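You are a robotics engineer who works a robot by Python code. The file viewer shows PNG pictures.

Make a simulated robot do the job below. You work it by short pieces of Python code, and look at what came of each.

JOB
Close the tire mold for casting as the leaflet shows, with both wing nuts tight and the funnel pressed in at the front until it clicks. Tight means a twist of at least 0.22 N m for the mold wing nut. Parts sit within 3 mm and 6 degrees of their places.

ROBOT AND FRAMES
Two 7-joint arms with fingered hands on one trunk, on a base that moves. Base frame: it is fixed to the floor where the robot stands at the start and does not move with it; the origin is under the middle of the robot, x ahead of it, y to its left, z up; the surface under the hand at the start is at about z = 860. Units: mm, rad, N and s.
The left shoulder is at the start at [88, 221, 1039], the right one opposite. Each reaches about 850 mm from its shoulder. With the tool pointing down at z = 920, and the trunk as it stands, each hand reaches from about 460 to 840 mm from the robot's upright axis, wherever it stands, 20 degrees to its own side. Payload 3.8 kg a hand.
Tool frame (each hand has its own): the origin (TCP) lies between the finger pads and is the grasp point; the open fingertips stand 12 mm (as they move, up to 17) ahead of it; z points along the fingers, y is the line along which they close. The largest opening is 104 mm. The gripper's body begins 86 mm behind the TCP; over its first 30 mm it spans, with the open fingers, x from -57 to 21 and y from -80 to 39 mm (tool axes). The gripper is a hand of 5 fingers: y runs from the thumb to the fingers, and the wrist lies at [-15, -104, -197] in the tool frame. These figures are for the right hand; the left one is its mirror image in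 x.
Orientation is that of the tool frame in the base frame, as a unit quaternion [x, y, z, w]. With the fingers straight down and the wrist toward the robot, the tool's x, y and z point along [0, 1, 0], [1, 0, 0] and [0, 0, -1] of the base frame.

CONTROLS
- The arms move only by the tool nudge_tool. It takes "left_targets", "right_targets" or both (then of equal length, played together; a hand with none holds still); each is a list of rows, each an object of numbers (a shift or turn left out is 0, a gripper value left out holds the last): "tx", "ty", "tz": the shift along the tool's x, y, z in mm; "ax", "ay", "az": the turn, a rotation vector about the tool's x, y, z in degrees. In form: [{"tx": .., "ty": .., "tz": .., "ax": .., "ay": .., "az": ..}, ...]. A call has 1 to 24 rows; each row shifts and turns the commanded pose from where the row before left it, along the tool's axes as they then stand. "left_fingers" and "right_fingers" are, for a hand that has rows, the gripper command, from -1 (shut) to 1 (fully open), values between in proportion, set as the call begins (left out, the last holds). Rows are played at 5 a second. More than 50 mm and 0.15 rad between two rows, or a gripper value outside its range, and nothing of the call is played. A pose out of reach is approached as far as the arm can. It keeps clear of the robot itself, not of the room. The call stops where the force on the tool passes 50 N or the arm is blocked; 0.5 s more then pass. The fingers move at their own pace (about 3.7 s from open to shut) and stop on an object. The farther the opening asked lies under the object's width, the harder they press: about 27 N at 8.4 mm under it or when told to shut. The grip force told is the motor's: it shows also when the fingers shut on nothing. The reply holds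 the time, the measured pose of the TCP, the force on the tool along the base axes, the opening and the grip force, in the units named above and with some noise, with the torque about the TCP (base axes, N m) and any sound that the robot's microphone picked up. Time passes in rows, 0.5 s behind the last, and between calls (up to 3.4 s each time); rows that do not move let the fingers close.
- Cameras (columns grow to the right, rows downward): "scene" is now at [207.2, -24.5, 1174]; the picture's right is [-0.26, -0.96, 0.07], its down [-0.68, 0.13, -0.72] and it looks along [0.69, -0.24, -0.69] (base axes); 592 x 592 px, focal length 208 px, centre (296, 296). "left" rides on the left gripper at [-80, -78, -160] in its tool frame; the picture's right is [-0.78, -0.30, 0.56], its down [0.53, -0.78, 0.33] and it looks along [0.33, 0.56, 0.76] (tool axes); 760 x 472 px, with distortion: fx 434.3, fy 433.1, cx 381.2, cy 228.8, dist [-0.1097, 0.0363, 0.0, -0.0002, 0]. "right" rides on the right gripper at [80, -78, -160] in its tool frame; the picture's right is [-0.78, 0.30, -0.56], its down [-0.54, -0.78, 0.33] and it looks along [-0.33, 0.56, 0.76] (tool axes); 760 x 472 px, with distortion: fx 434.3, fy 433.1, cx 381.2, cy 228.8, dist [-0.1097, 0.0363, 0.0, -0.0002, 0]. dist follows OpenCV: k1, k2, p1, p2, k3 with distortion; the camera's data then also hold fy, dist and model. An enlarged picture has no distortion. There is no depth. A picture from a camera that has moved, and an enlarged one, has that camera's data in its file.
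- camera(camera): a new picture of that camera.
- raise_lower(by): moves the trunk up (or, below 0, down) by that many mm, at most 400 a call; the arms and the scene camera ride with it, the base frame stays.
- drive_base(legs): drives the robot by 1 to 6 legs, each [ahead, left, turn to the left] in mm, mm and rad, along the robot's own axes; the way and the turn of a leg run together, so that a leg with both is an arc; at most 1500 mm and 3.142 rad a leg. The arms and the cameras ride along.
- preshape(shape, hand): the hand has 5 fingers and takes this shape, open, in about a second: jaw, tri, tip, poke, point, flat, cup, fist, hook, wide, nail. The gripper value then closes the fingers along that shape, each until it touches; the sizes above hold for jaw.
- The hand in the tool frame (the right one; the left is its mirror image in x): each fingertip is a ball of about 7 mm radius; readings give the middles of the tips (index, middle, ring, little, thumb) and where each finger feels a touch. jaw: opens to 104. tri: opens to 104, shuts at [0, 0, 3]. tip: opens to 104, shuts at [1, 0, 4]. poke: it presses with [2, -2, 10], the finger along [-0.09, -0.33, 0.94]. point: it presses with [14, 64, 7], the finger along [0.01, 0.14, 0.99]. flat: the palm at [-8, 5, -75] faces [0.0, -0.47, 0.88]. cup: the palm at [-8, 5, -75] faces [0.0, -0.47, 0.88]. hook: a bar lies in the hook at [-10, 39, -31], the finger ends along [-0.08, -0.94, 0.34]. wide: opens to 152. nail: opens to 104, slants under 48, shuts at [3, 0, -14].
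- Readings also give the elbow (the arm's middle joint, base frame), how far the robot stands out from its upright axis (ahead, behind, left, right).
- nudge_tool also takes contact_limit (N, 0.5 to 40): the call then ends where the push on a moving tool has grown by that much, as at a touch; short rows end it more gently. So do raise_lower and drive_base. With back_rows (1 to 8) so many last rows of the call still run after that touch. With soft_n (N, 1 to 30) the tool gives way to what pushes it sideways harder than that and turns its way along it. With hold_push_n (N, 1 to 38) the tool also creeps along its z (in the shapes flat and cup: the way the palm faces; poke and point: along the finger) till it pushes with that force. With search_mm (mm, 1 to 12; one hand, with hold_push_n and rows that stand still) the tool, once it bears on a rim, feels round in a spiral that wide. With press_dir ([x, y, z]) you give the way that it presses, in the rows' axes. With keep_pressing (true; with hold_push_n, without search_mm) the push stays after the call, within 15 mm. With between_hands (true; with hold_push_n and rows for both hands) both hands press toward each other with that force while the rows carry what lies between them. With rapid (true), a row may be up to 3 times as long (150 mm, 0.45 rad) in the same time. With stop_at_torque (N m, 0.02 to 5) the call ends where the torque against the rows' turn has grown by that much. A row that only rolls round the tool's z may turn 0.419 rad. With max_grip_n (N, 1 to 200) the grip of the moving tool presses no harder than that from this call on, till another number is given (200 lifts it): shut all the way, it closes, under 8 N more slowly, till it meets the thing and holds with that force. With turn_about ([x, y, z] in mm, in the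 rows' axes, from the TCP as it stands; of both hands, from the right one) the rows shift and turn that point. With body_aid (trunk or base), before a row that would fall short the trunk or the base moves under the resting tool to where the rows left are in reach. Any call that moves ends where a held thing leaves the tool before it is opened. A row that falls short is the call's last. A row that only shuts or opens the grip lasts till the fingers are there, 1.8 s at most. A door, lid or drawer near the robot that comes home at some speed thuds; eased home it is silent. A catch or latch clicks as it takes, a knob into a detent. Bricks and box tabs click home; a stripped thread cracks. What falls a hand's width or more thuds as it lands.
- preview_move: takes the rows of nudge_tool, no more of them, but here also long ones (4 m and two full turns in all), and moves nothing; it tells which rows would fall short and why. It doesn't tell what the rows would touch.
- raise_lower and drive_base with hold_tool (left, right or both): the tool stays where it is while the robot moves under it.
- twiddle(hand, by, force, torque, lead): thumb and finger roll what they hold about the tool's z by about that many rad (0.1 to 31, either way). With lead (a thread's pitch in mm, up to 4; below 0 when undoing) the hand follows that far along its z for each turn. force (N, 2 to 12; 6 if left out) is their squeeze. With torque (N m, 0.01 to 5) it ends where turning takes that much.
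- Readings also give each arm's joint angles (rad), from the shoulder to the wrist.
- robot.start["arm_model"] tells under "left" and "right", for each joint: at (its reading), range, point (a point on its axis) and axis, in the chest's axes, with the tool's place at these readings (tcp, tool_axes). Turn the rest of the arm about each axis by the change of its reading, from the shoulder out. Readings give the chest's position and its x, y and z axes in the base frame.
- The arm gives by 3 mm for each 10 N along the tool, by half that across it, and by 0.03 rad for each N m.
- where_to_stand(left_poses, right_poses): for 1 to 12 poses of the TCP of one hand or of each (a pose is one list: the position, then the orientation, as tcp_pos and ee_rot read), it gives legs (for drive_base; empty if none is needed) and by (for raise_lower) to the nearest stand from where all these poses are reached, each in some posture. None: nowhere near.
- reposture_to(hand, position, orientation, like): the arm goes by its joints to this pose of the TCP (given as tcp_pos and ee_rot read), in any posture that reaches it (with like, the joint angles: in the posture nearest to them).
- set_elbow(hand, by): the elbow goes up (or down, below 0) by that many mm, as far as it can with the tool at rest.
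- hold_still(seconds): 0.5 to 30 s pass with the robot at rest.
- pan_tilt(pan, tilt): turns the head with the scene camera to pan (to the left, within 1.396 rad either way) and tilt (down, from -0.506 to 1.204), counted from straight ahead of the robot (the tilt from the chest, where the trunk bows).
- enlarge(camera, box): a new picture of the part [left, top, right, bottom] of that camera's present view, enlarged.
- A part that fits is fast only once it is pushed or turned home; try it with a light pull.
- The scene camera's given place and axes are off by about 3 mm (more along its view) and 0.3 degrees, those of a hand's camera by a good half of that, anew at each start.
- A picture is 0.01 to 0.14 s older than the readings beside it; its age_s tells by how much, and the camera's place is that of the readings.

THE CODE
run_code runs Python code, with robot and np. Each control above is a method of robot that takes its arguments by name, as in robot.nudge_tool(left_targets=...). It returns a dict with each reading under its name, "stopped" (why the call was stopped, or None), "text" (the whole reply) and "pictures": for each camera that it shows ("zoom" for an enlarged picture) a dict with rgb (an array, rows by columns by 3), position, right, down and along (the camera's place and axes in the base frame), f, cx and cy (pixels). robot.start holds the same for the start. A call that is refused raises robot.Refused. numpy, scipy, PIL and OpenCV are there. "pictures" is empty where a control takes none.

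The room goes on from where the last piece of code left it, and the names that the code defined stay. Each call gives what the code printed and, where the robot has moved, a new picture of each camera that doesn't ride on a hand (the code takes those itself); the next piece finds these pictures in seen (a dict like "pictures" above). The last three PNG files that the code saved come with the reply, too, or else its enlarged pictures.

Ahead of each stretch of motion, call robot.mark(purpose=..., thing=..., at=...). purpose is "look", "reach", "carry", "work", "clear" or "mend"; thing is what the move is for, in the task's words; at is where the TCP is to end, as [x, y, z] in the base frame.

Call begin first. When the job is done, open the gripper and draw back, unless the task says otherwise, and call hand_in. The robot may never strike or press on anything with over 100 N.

Request:
begin()

```text
The code runs in /workdir/runs/start0.
time_s: 0.0
left_tcp_pos: [576.5, 80.1, 1122.6]
left_ee_rot: [0.707, 0.707, -0.001, -0.001]
left_ft_force: [0.4, 0.1, 0.1]
left_moment: [0.0, 0.0, 0.03]
left_finger_gap: 103.6
left_gripper_force: 0.0
left_shape: jaw
left_fingertips: [[-5.9, 58.1, 3.1], [11.9, 59.3, 4.4], [28.3, 59.9, 0.3], [42.7, 56.8, -18.4], [-0.3, -58.2, 2.1]]
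left_joint angles: [1.941, 0.349, -0.815, 1.515, 0.962, -2.011, 0.822]
left_elbow: [366.3, 300.3, 1086.2]
right_tcp_pos: [444.4, -397.6, 1180.6]
right_ee_rot: [0.707, 0.707, 0.0, 0.0]
right_ft_force: [-0.6, 0.0, -1.0]
right_moment: [-0.02, -0.02, 0.0]
right_finger_gap: 103.7
right_gripper_force: 0.0
right_shape: jaw
right_fingertips: [[5.2, 57.5, 3.0], [-10.8, 59.4, 3.3], [-27.9, 58.7, 0.3], [-42.9, 56.3, -19.6], [0.1, -59.2, 2.0]]
right_joint angles: [2.159, 1.239, -0.82, 1.658, 1.494, -2.011, 0.36]
right_elbow: [191.8, -489.3, 1092.7]
trunk travel left (down, up): [-131.0, 326.0]
robot x, y, heading: [1.8, -2.9, -0.003]
stands out: [652.0, 316.0, 379.0, 559.0]
chest position: [49.2, 1.1, 1050.0]
chest axes: [[0.962, 0.0, -0.2732], [0.0, 1.0, 0.0001], [0.2732, -0.0001, 0.962]]
head pan, tilt: [-0.271, 0.492]
at 0 s; pictures: scene
```

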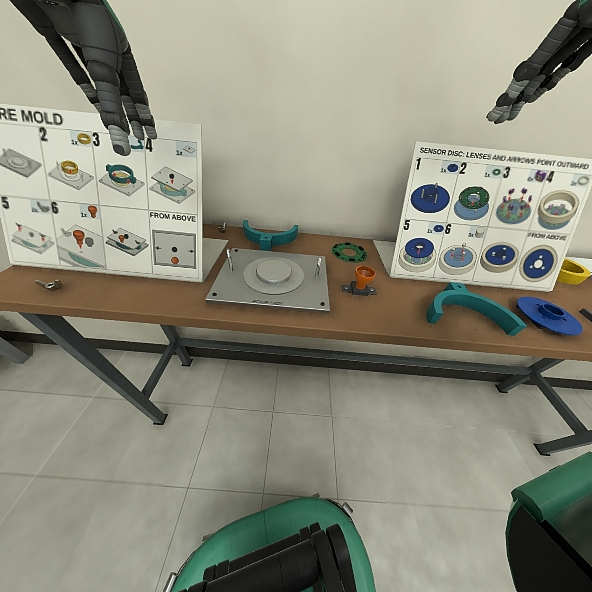

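```python
from PIL import Image
import cv2
def save(p,name):
    Image.fromarray(p['rgb']).save(name)
def enl(cam,box,name):
    r=robot.enlarge(camera=cam,box=box)
    p=r['pictures']['zoom']; save(p,name); return p
print(robot.start.keys())
p=enl('scene',[0,100,210,310],'a.png')
print({k:v for k,v in p.items() if k!='rgb'}, p['rgb'].shape)
p=enl('scene',[190,180,400,390],'b.png')
p=enl('scene',[382,160,592,370],'c.png')
print(robot.start['arm_model'])
```

```text
dict_keys(['stopped', 'text', 'time_s', 'left_tcp_pos', 'left_ee_rot', 'left_ft_force', 'left_moment', 'left_finger_gap', 'left_gripper_force', 'left_shape', 'left_fingertips', 'left_joint angles', 'left_elbow', 'right_tcp_pos', 'right_ee_rot', 'right_ft_force', 'right_moment', 'right_finger_gap', 'right_gripper_force', 'right_shape', 'right_fingertips', 'right_joint angles', 'right_elbow', 'trunk travel left (down, up)', 'robot x, y, heading', 'stands out', 'chest position', 'chest axes', 'head pan, tilt', 'pictures', 'arm_model'])
{'position': array([ 207.2,  -24.5, 1174. ]), 'right': array([-0.2567, -0.9637,  0.0728]), 'down': array([-0.6782,  0.126 , -0.724 ]), 'along': array([ 0.6885, -0.2353, -0.686 ]), 'f': 587.6, 'cx': 834.4, 'cy': 552.5, 'age_s': 0.056} (592, 592, 3)
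{'left': {'at': [1.94098, 0.34976, -0.81437, 1.51442, 0.96237, -2.0101, 0.82188], 'range': [[-1.15192, 2.96706], [-0.40143, 2.56563], [-2.56563, 2.56563], [0.03491, 2.51327], [-2.86234, 2.86234], [-2.00713, 2.00713], [-3.00197, 3.00197]], 'point': [[39.6, 152.2, 0.2], [39.6, 221.2, 0.2], [116.3, 251.2, 30.0], [294.8, 301.0, 121.1], [324.2, 242.7, 208.4], [331.6, 94.9, 375.3], [375.5, 94.9, 342.0]], 'axis': [[0.0, -1.0, 0.0001], [-0.3621, 0.0001, 0.9321], [-0.8757, -0.3427, -0.3402], [0.4826, -0.6448, -0.5928], [-0.0332, 0.6628, -0.748], [-0.4424, -0.6809, -0.5837], [-0.797, 0.0001, 0.604]], 'slides': [False, False, False, False, False, False, False], 'tcp': [486.0, 79.9, 214.0], 'tool_axes': [[0.0, 1.0, -0.0001], [0.962, 0.0001, 0.273], [0.273, -0.0001, -0.962]]}, 'right': {'at': [2.15932, 1.23936, -0.821, 1.65789, 1.494, -2.0101, 0.36024], 'range': [[-1.15192, 2.96706], [-0.40143, 2.56563], [-2.56563, 2.56563], [0.03491, 2.51327], [-2.86234, 2.86234], [-2.00713, 2.00713], [-3.00197, 3.00197]], 'point': [[39.6, -152.0, 0.2], [39.6, -221.0, 0.2], [63.3, -303.9, 16.0], [124.4, -490.1, 81.1], [151.0, -483.8, 186.7], [189.5, -412.5, 394.5], [233.4, -412.5, 361.3]], 'axis': [[0.0, -1.0, 0.0001], [0.5554, -0.0001, -0.8316], [0.2706, -0.9456, 0.1808], [-0.9423, -0.2217, 0.2507], [0.1727, 0.3195, 0.9317], [0.2135, -0.9356, 0.2813], [0.7968, 0.0002, -0.6042]], 'slides': [False, False, False, False, False, False, False], 'tcp': [343.8, -397.5, 233.2], 'tool_axes': [[-0.0006, 1.0, -0.0004], [0.9621, 0.0007, 0.2728], [0.2728, -0.0002, -0.9621]]}}
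at 0 s; pictures: a.png, b.png, c.png
```

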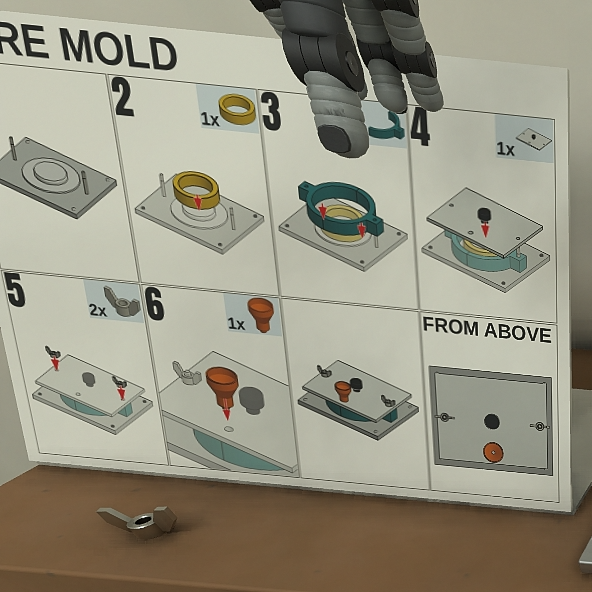

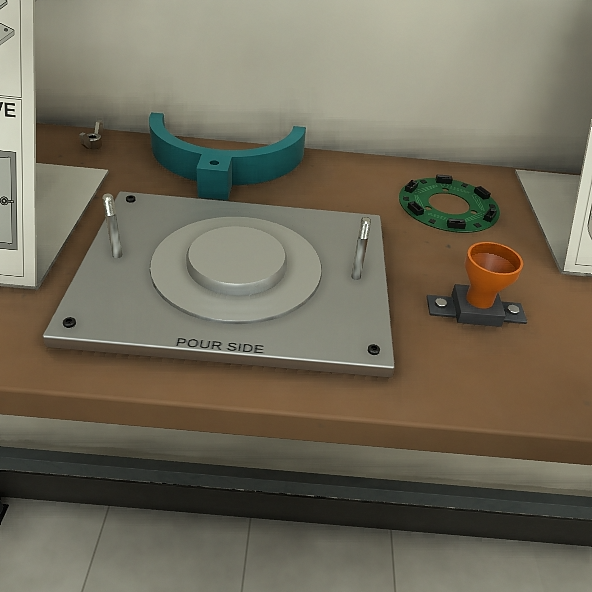

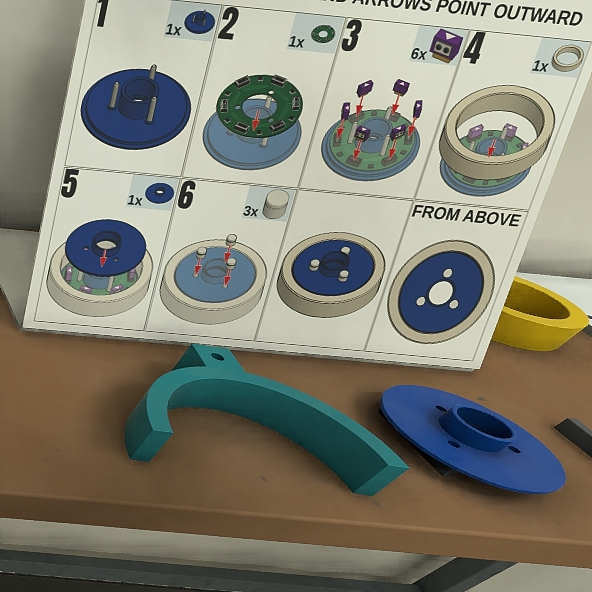

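```python
S0=robot.start['pictures']['scene']
p=enl('scene',[90,130,150,200],'a.png')
robot.mark(purpose='look',thing='parts on the table',at=[444,-398,1181])
r=robot.pan_tilt(pan=-0.9,tilt=0.45)
print(r['text'])
S1=robot.camera(camera='scene')['pictures']['scene']
print({k:v for k,v in S1.items() if k!='rgb'})
```

```text
time_s: 1.4
left_tcp_pos: [576.4, 80.1, 1122.6]
left_ee_rot: [0.707, 0.707, -0.001, -0.001]
left_ft_force: [-1.2, 0.8, -0.8]
left_moment: [0.04, 0.01, -0.04]
left_finger_gap: 103.6
left_gripper_force: 0.1
left_shape: jaw
left_fingertips: [[-5.9, 58.1, 3.1], [11.9, 59.3, 4.4], [28.3, 59.9, 0.3], [42.7, 56.8, -18.4], [-0.3, -58.2, 2.1]]
left_joint angles: [1.941, 0.349, -0.815, 1.515, 0.962, -2.011, 0.822]
left_elbow: [366.3, 300.3, 1086.2]
right_tcp_pos: [444.4, -397.6, 1180.7]
right_ee_rot: [0.707, 0.707, 0.0, 0.0]
right_ft_force: [-0.3, -0.1, -1.0]
right_moment: [-0.01, 0.01, -0.02]
right_finger_gap: 103.7
right_gripper_force: 0.0
right_shape: jaw
right_fingertips: [[5.2, 57.5, 3.0], [-10.8, 59.4, 3.3], [-27.9, 58.7, 0.3], [-42.9, 56.3, -19.6], [0.1, -59.2, 2.0]]
right_joint angles: [2.159, 1.239, -0.82, 1.658, 1.494, -2.011, 0.36]
right_elbow: [191.8, -489.3, 1092.7]
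trunk travel left (down, up): [-131.0, 326.0]
robot x, y, heading: [1.8, -2.9, -0.003]
stands out: [652.0, 316.0, 379.0, 559.0]
chest position: [49.1, 1.1, 1050.0]
chest axes: [[0.962, 0.0, -0.2731], [0.0, 1.0, 0.0001], [0.2731, -0.0001, 0.962]]
head pan, tilt: [-0.899, 0.452]
{'position': array([ 178.7,  -72.1, 1185.9]), 'right': array([-0.7532, -0.622 ,  0.2138]), 'down': array([-0.5068,  0.3417, -0.7915]), 'along': array([ 0.4193, -0.7045, -0.5726]), 'f': 208.4, 'cx': 296.0, 'cy': 296.0, 'age_s': 0.044}
at 1 s; pictures: scene, a.png
```

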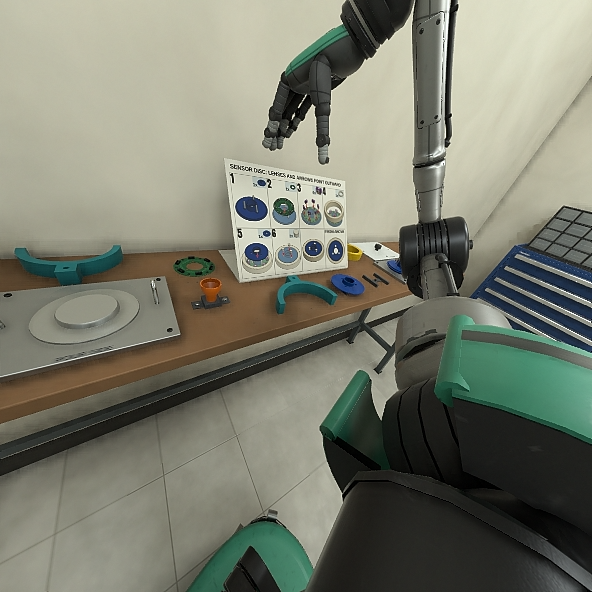

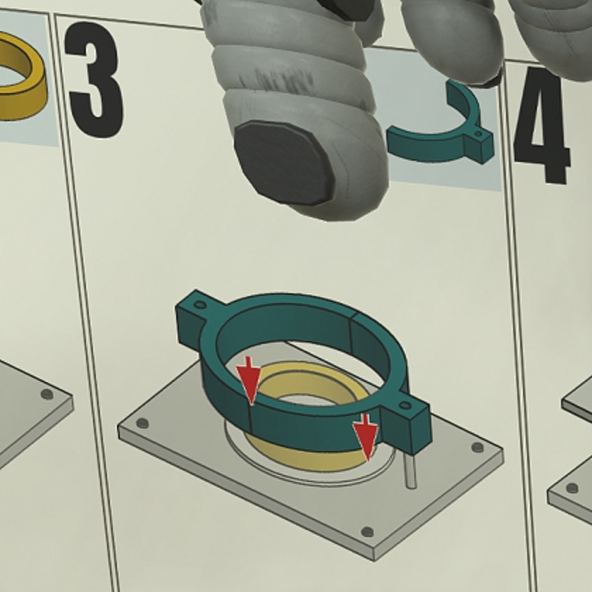

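```python
p=enl('scene',[320,210,420,310],'a.png')
L=robot.camera(camera='left')['pictures']['left']; save(L,'b.png')
R=robot.camera(camera='right')['pictures']['right']; save(R,'c.png')
print({k:v for k,v in R.items() if k!='rgb'})
```

```text
{'position': array([ 365.3, -318. , 1339.4]), 'right': array([ 0.2969, -0.7759,  0.5566]), 'down': array([-0.7759, -0.5357, -0.333 ]), 'along': array([ 0.5565, -0.333 , -0.7612]), 'f': 434.3, 'cx': 381.2, 'cy': 228.8, 'fy': 433.1, 'dist': array([-0.1097,  0.0363,  0.    , -0.0002,  0.    ]), 'model': 'radial', 'age_s': 0.038}
at 1 s; pictures: a.png, b.png, c.png
```

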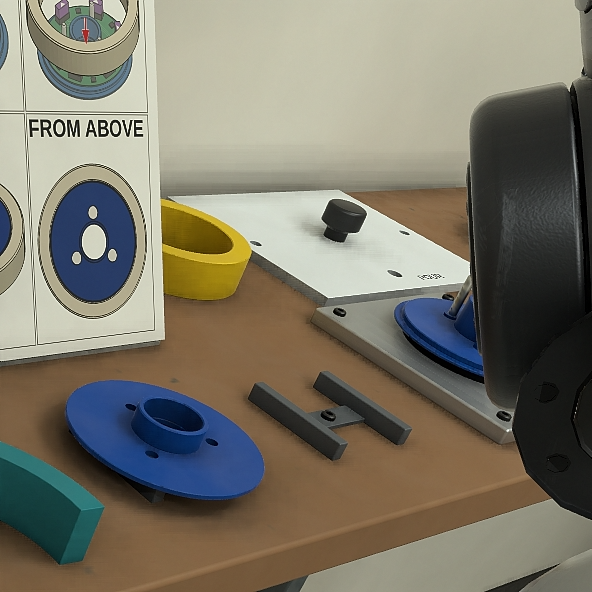

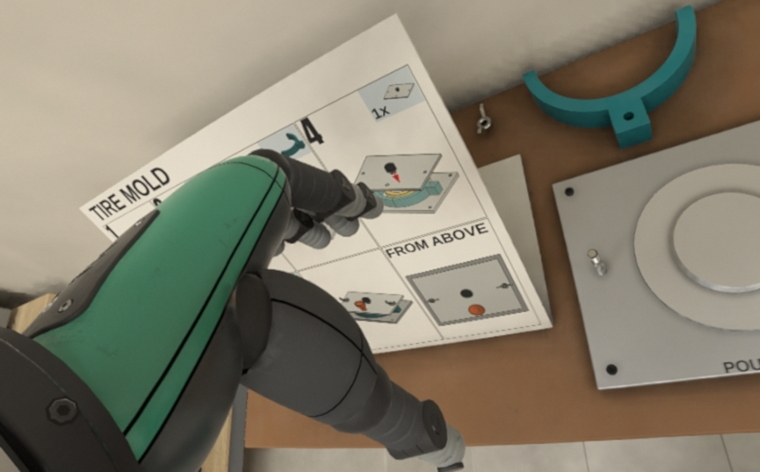

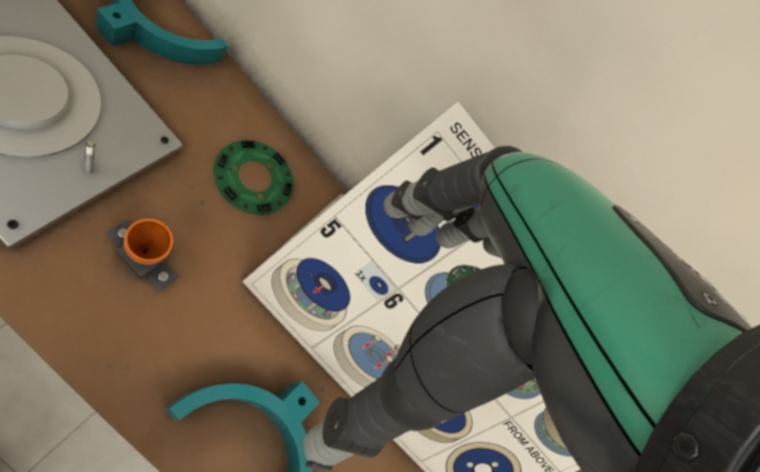

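```python
from scipy.spatial.transform import Rotation as Rot
np.set_printoptions(precision=2,suppress=True,linewidth=150)
def ray(p,u,v):
    fx=p['f']; fy=p.get('fy',fx)
    if 'dist' in p and p['dist'] is not None:
        K=np.array([[fx,0,p['cx']],[0,fy,p['cy']],[0,0,1.]])
        xy=cv2.undistortPoints(np.array([[[u,v]]],float),K,np.array(p['dist'],float))[0,0]
        x,y=xy
    else:
        x=(u-p['cx'])/fx; y=(v-p['cy'])/fy
    d=np.array(p['right'])*x+np.array(p['down'])*y+np.array(p['along'])
    return np.array(p['position'],float), d/np.linalg.norm(d)
def onz(p,u,v,z):
    o,d=ray(p,u,v); return o+d*(z-o[2])/d[2]
def proj(p,X):
    X=np.atleast_2d(np.array(X,float))-np.array(p['position'])
    z=X@np.array(p['along']); x=X@np.array(p['right'])/z; y=X@np.array(p['down'])/z
    if 'dist' in p and p['dist'] is not None:
        k1,k2,p1,p2,k3=p['dist']; r2=x*x+y*y; s=1+k1*r2+k2*r2**2+k3*r2**3
        x,y=x*s+2*p1*x*y+p2*(r2+2*x*x), y*s+p1*(r2+2*y*y)+2*p2*x*y
    return np.stack([x*p['f']+p['cx'], y*p.get('fy',p['f'])+p['cy']],-1)
def tri(obs):
    A=np.zeros((3,3));b=np.zeros(3)
    rs=[ray(*o) for o in obs]
    for o,d in rs:
        M=np.eye(3)-np.outer(d,d);A+=M;b+=M@o
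    X=np.linalg.solve(A,b)
    return X,[round(float(np.linalg.norm(np.cross(X-o,d))),2) for o,d in rs]
def ortho(p,z,xr,yr,s=2):
    # top view: up=+x, left=+y
    xs=np.arange(xr[1],xr[0],-1/s); ys=np.arange(yr[1],yr[0],-1/s)
    X,Y=np.meshgrid(xs,ys,indexing='ij')
    uv=proj(p,np.stack([X.ravel(),Y.ravel(),np.full(X.size,z)],-1)).reshape(X.shape+(2,)).astype(np.float32)
    return cv2.remap(p['rgb'],uv[...,0]-0.5,uv[...,1]-0.5,cv2.INTER_CUBIC)
def grid(img,xr,yr,s,step=50):
    img=img.copy()
    for x in np.arange(np.ceil(xr[0]/step)*step,xr[1],step):
        r=int(round((xr[1]-x)*s)); ov=img.copy(); cv2.line(ov,(0,r),(img.shape[1],r),(255,0,0),1); img=cv2.addWeighted(ov,.35,img,.65,0); cv2.putText(img,str(int(x)),(0,r-2),0,0.35,(255,255,0),1)
    for y in np.arange(np.ceil(yr[0]/step)*step,yr[1],step):
        c=int(round((yr[1]-y)*s)); ov=img.copy(); cv2.line(ov,(c,0),(c,img.shape[0]),(255,0,0),1); img=cv2.addWeighted(ov,.35,img,.65,0); cv2.putText(img,str(int(y)),(c+2,10),0,0.35,(255,255,0),1)
    return img
def sv(a,n): Image.fromarray(a).save(n)
Z1=enl('scene',[0,200,240,440],'a.png')
xr=(330,760);yr=(-750,450)
sv(grid(ortho(S0,860,xr,yr,1.2),xr,yr,1.2),'b.png')
yr=(-1400,-200)
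sv(grid(ortho(S1,860,xr,yr,1.2),xr,yr,1.2),'c.png')
print(tri([(S0,190+374*210/592,180+349*210/592),(R,13,224),(S1,169,332)]))
print(tri([(S0,190+69*210/592,180+322*210/592),(L,612,370)]))
print(tri([(S0,190+130*210/592,180+198*210/592),(L,569,191),(S1,7,295)]))
```

```text
(array([ 477.19, -175.63,  869.59]), [2.3, 2.37, 3.02])
(array([542.62,  31.45, 875.22]), [3.35, 3.35])
(array([703.33, -19.28, 876.58]), [2.5, 5.6, 3.14])
at 1 s; pictures: a.png, b.png, c.png
```

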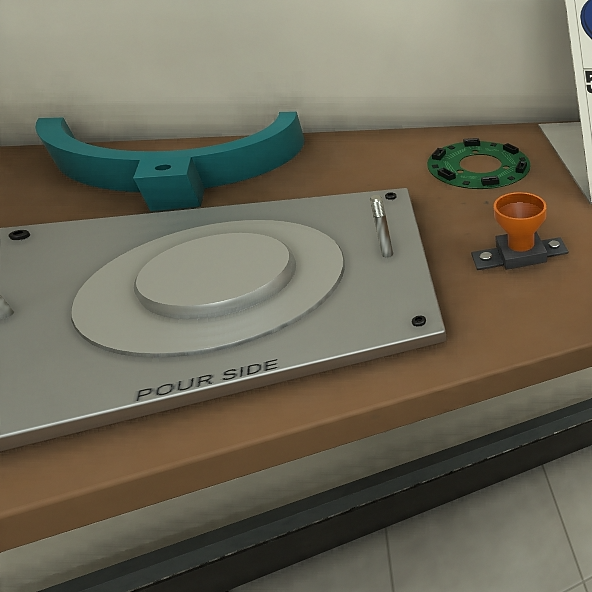

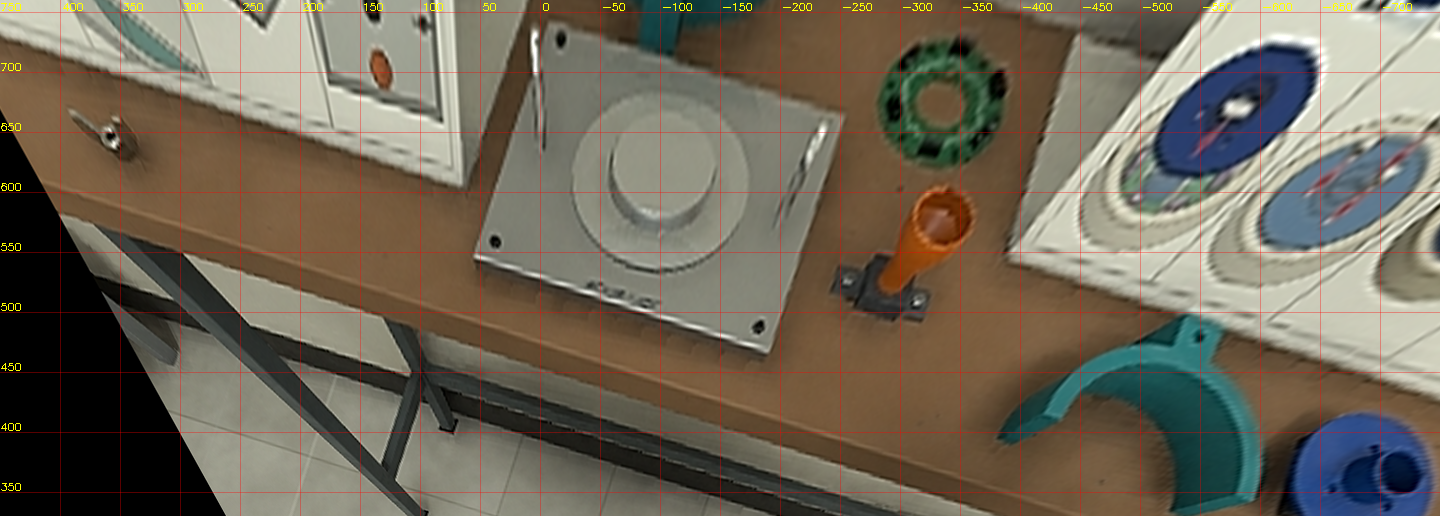

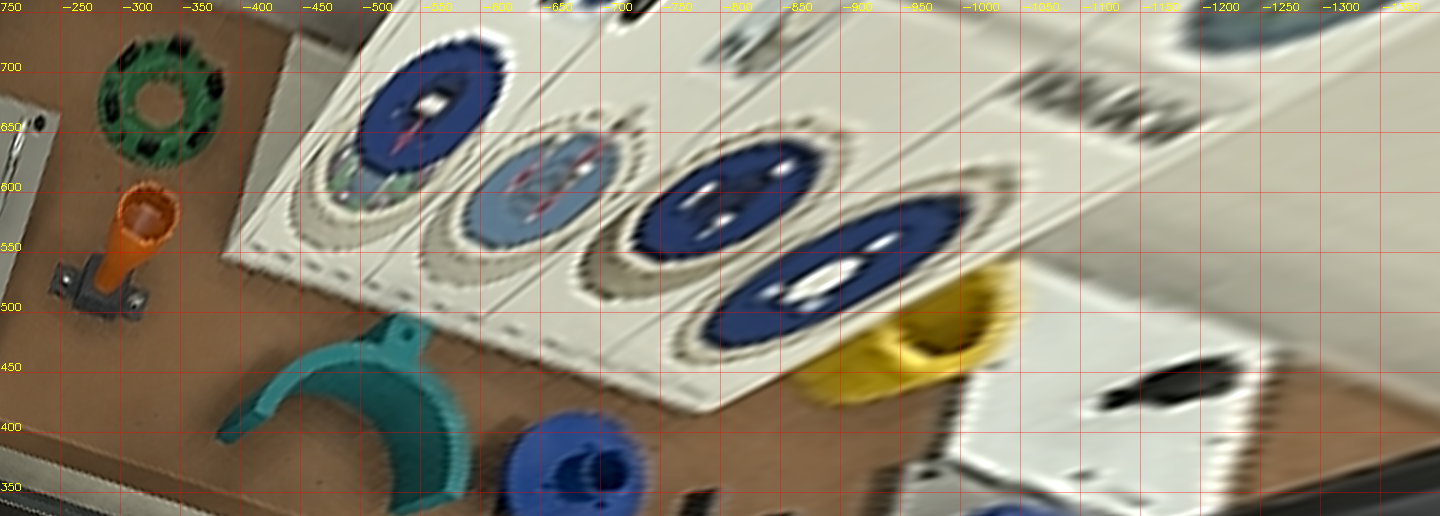

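```python
TH=np.radians(-17.6)
RT=Rot.from_euler('z',TH).as_matrix()   # table->base
def T2B(p): return np.array(p,float)@RT.T
def B2T(p): return np.array(p,float)@RT
def tiles(cam,box,size=98):
    out=[]
    l,t,r_,b=[int(round(v)) for v in box]
    W,H=(592,592) if cam=='scene' else (760,472)
    l=max(l,0);t=max(t,0);r_=min(r_,W);b=min(b,H)
    for x in range(l,r_,size-4):
        for y in range(t,b,size-4):
            x0=min(x,W-size);y0=min(y,H-size)
            out.append(robot.enlarge(camera=cam,box=[x0,y0,x0+size,y0+size])['pictures']['zoom'])
    return out
def orthoT(ps,z,ur,vr,s=2):
    if isinstance(ps,dict): ps=[ps]
    us=ur[1]-(np.arange(int((ur[1]-ur[0])*s)))/s; vs=vr[1]-(np.arange(int((vr[1]-vr[0])*s)))/s
    U,V=np.meshgrid(us,vs,indexing='ij')
    P=T2B(np.stack([U.ravel(),V.ravel(),np.full(U.size,z)],-1))
    out=np.zeros(U.shape+(3,),np.uint8)
    for p in ps:
        uv=proj(p,P).reshape(U.shape+(2,)).astype(np.float32)
        fr=((P-p['position'])@p['along']).reshape(U.shape)>0
        h,w=p['rgb'].shape[:2]
        m=fr&(uv[...,0]>2)&(uv[...,0]<w-2)&(uv[...,1]>2)&(uv[...,1]<h-2)
        if not m.any(): continue
        im=cv2.remap(p['rgb'],uv[...,0]-0.5,uv[...,1]-0.5,cv2.INTER_CUBIC)
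        out[m]=im[m]
    return out
def top(ps,z,ur,vr,s,name,step=50):
    sv(grid(orthoT(ps,z,ur,vr,s),ur,vr,s,step),name)
T1=tiles('scene',[0,215,440,400])
print(len(T1))
top(T1,860,(400,860),(-500,300),1.8,'a.png')
top(T1,860,(400,860),(-1200,-400),1.8,'b.png')
```

```text
10
at 1 s; pictures: a.png, b.png
```

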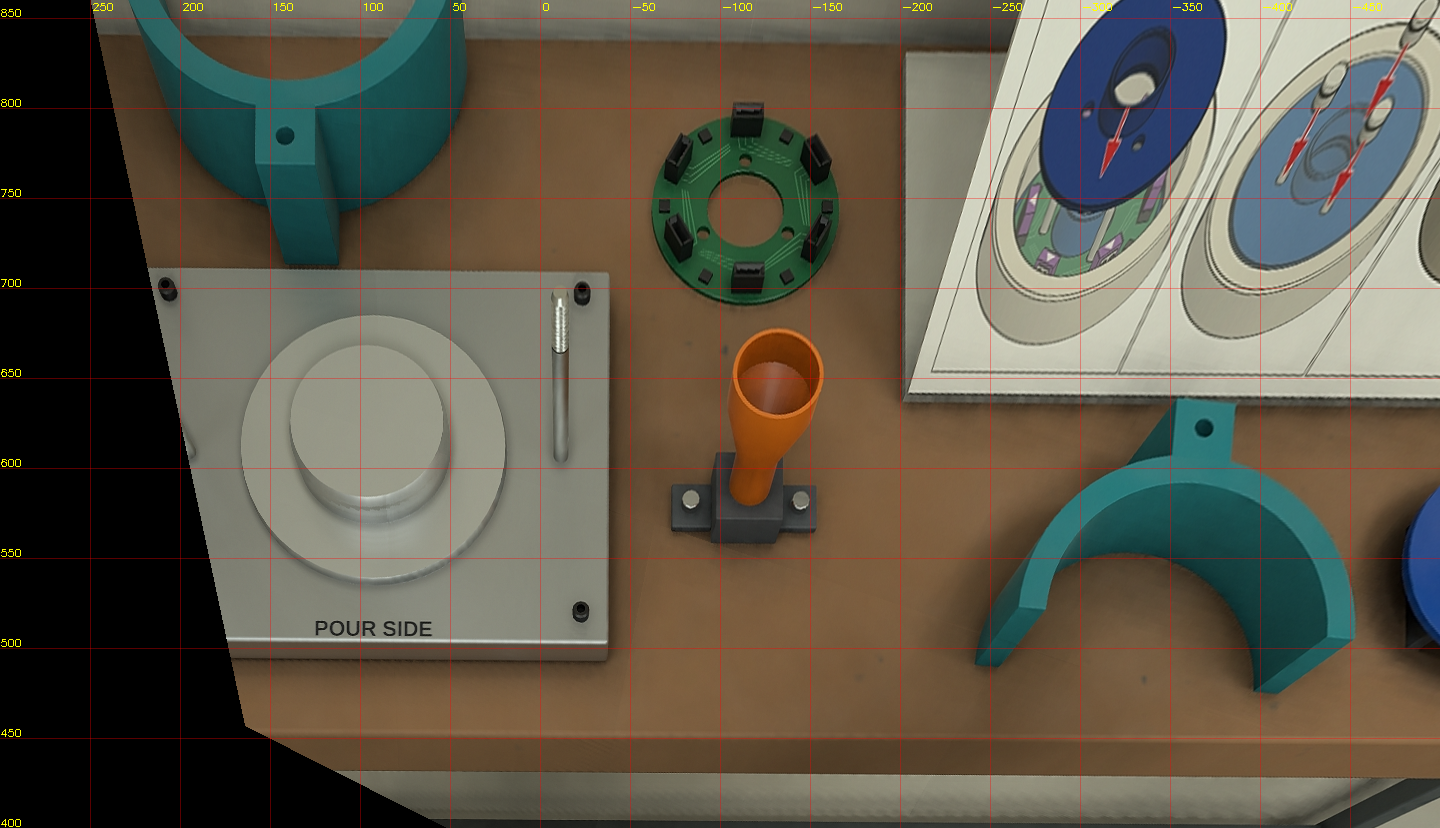

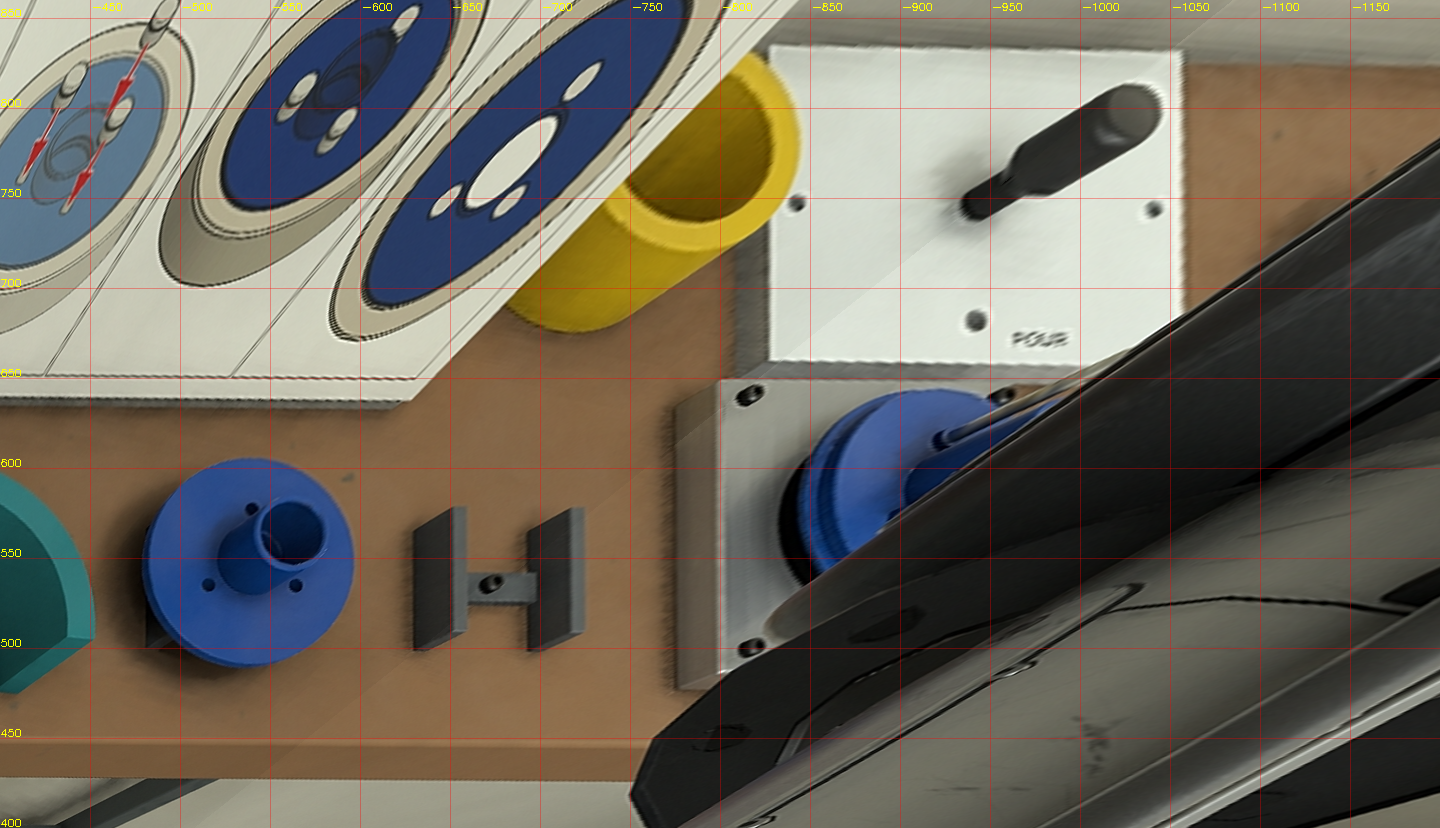

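```python
TH=np.radians(-18.0)
RT=Rot.from_euler('z',TH).as_matrix()
robot.mark(purpose='look',thing='leaflet and wing nuts',at=[576,80,1123])
r=robot.pan_tilt(pan=0.0,tilt=0.45)
S2=robot.camera(camera='scene')['pictures']['scene']
T2=tiles('scene',[30,215,480,380])
top(T2,860,(400,860),(-150,650),1.8,'a.png')
p=enl('scene',[50,130,160,240],'b.png')
p=enl('scene',[150,130,260,240],'c.png')
```

```text
at 3 s; pictures: scene, a.png, b.png, c.png
```

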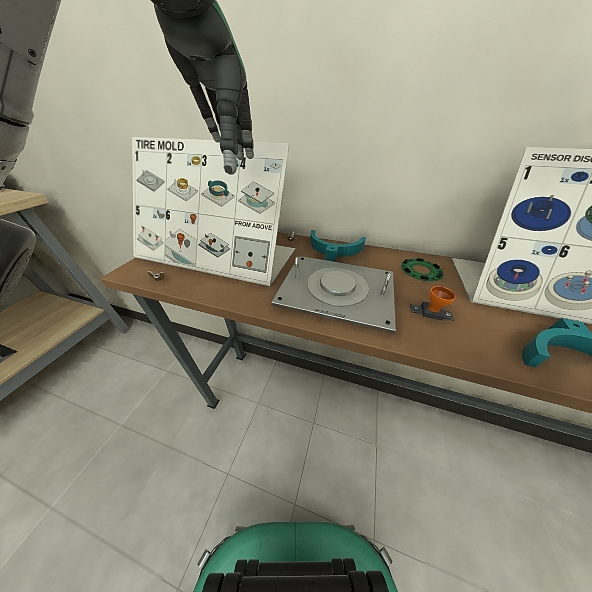

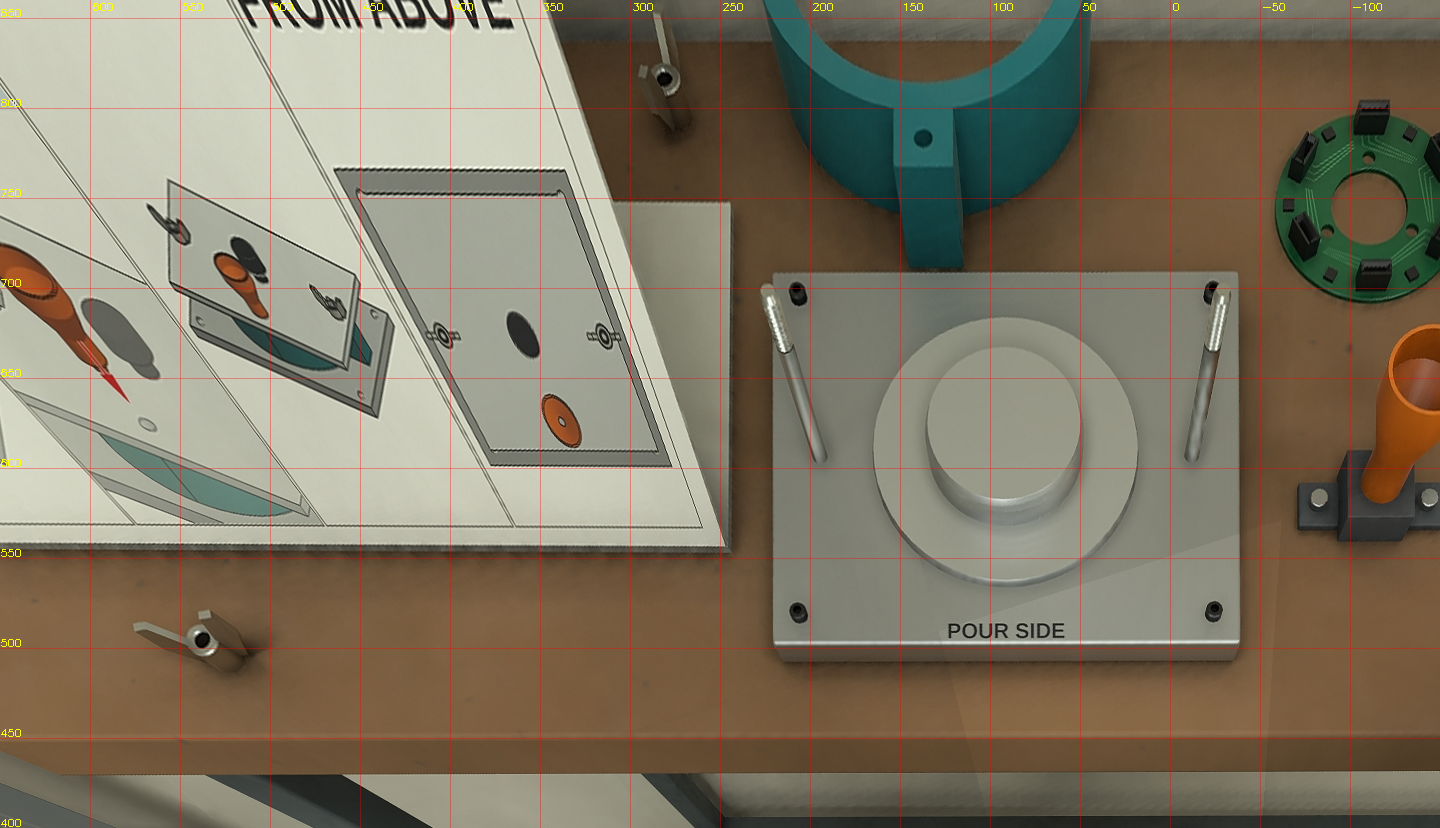

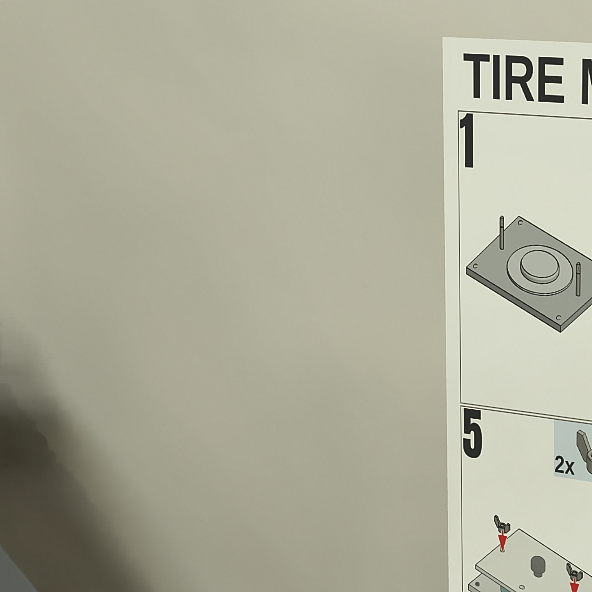

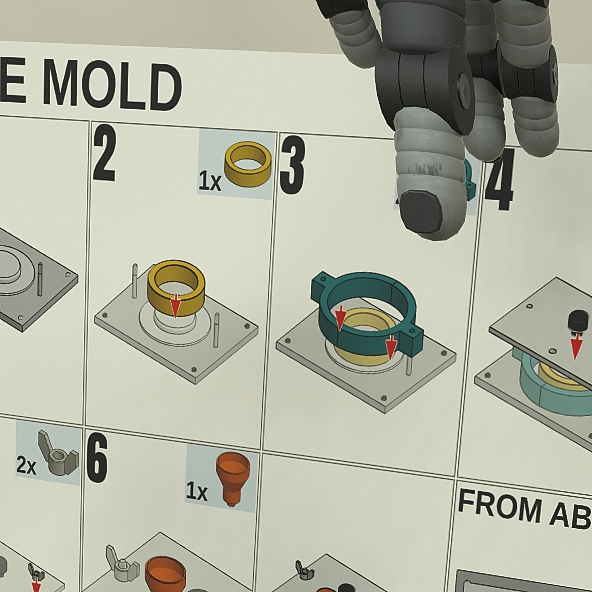

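```python
def zoomT(cam,P,size,pic=None):
    if pic is None: pic=robot.camera(camera=cam)['pictures'][cam]
    u,v=proj(pic,T2B(P))[0]
    h,w=pic['rgb'].shape[:2]
    x0=int(round(min(max(u-size/2,0),w-size)));y0=int(round(min(max(v-size/2,0),h-size)))
    return robot.enlarge(camera=cam,box=[x0,y0,x0+size,y0+size])['pictures']['zoom']
def side(*ps): return np.concatenate([p['rgb'] if isinstance(p,dict) else p for p in ps],1)
Zn1=zoomT('scene',[495,525,868],36,S2); Zn2=zoomT('scene',[795,275,868],36,S2)
sv(side(Zn1,Zn2),'a.png')
Zf=zoomT('scene',[578,-112,890],60,S2); Zs=zoomT('scene',[590,-10,895],50,S2)
sv(side(Zf,Zs),'b.png')
p=enl('scene',[130,195,220,285],'c.png'); p2=robot.enlarge(camera='scene',box=[195,200,285,290])['pictures']['zoom']
sv(side(p,p2),'c.png')
```

```text
at 3 s; pictures: a.png, b.png, c.png
```

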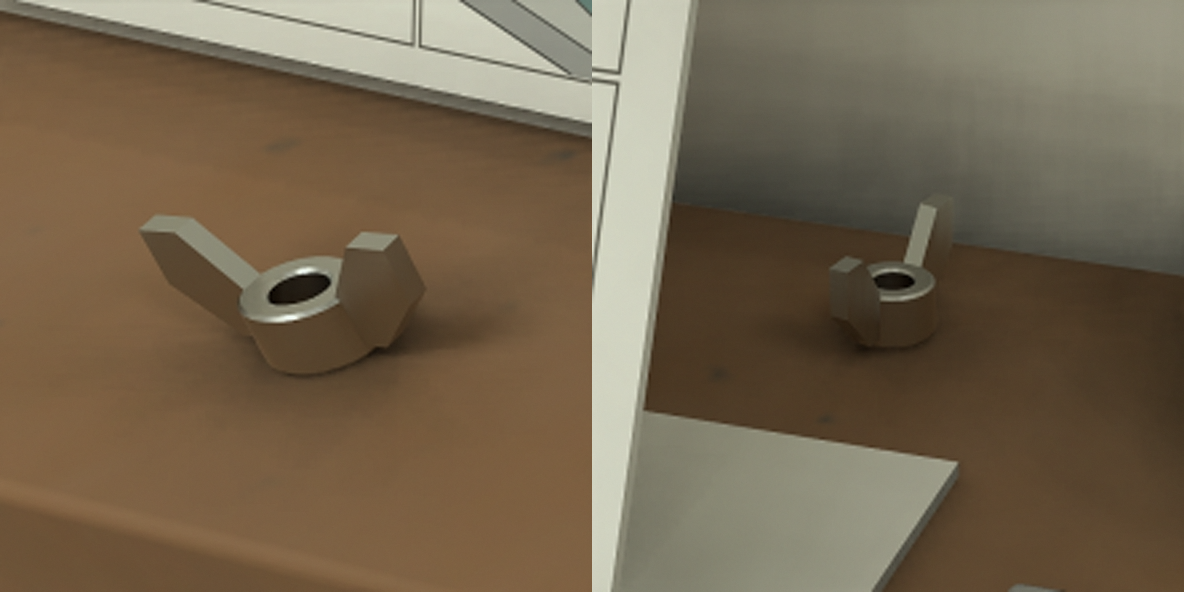

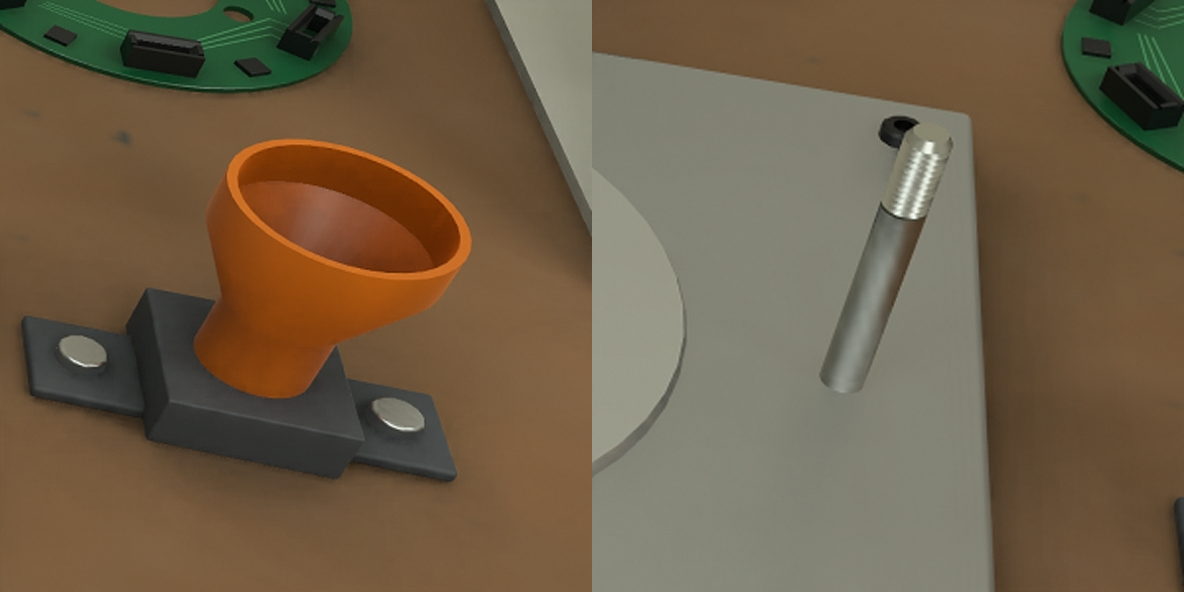

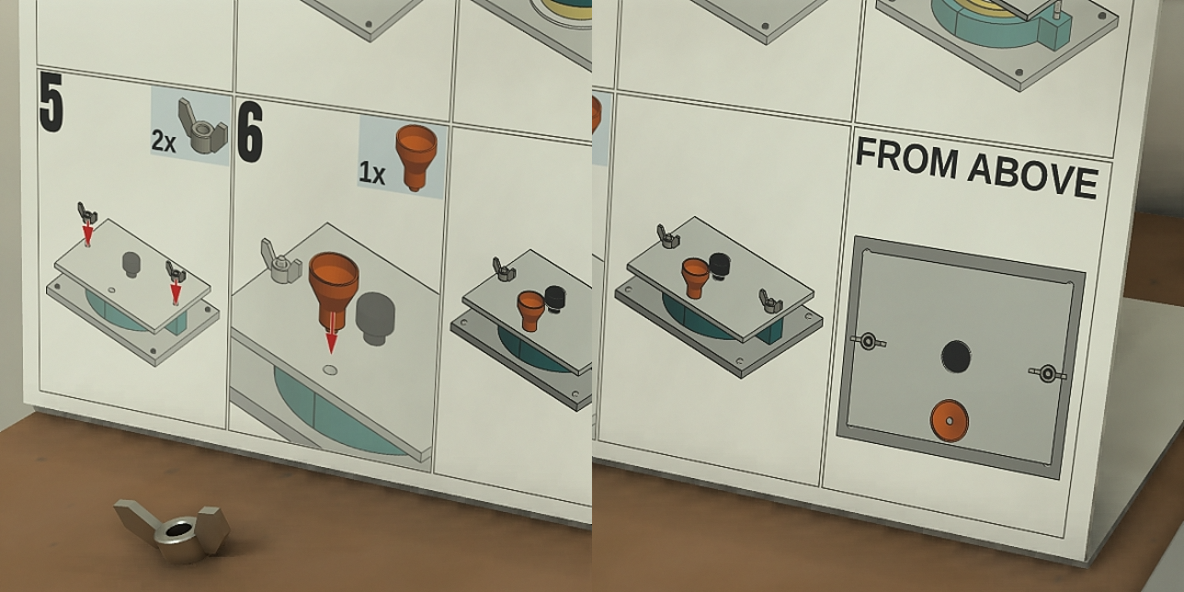

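```python
TL0=tiles('left',[440,0,760,420],size=118)
TR0=tiles('right',[0,0,340,472],size=118)
print(TL0[0]['rgb'].shape,{k:v for k,v in TL0[0].items() if k!='rgb'})
top(TL0,860,(430,860),(-50,400),2.2,'a.png')
top(TR0,860,(430,860),(-450,200),2.2,'b.png')
st0=robot.camera(camera='scene'); print(st0.keys())
```

```text
(473, 760, 3) {'position': array([ 499.3,   -1.4, 1283.4]), 'right': array([-0.3 , -0.78, -0.56]), 'down': array([-0.78,  0.53, -0.33]), 'along': array([ 0.55,  0.33, -0.76]), 'f': 1602.0, 'cx': -71.1, 'cy': 886.0, 'age_s': 0.039}
dict_keys(['stopped', 'text', 'taken', 'pictures'])
at 3 s; pictures: a.png, b.png
```

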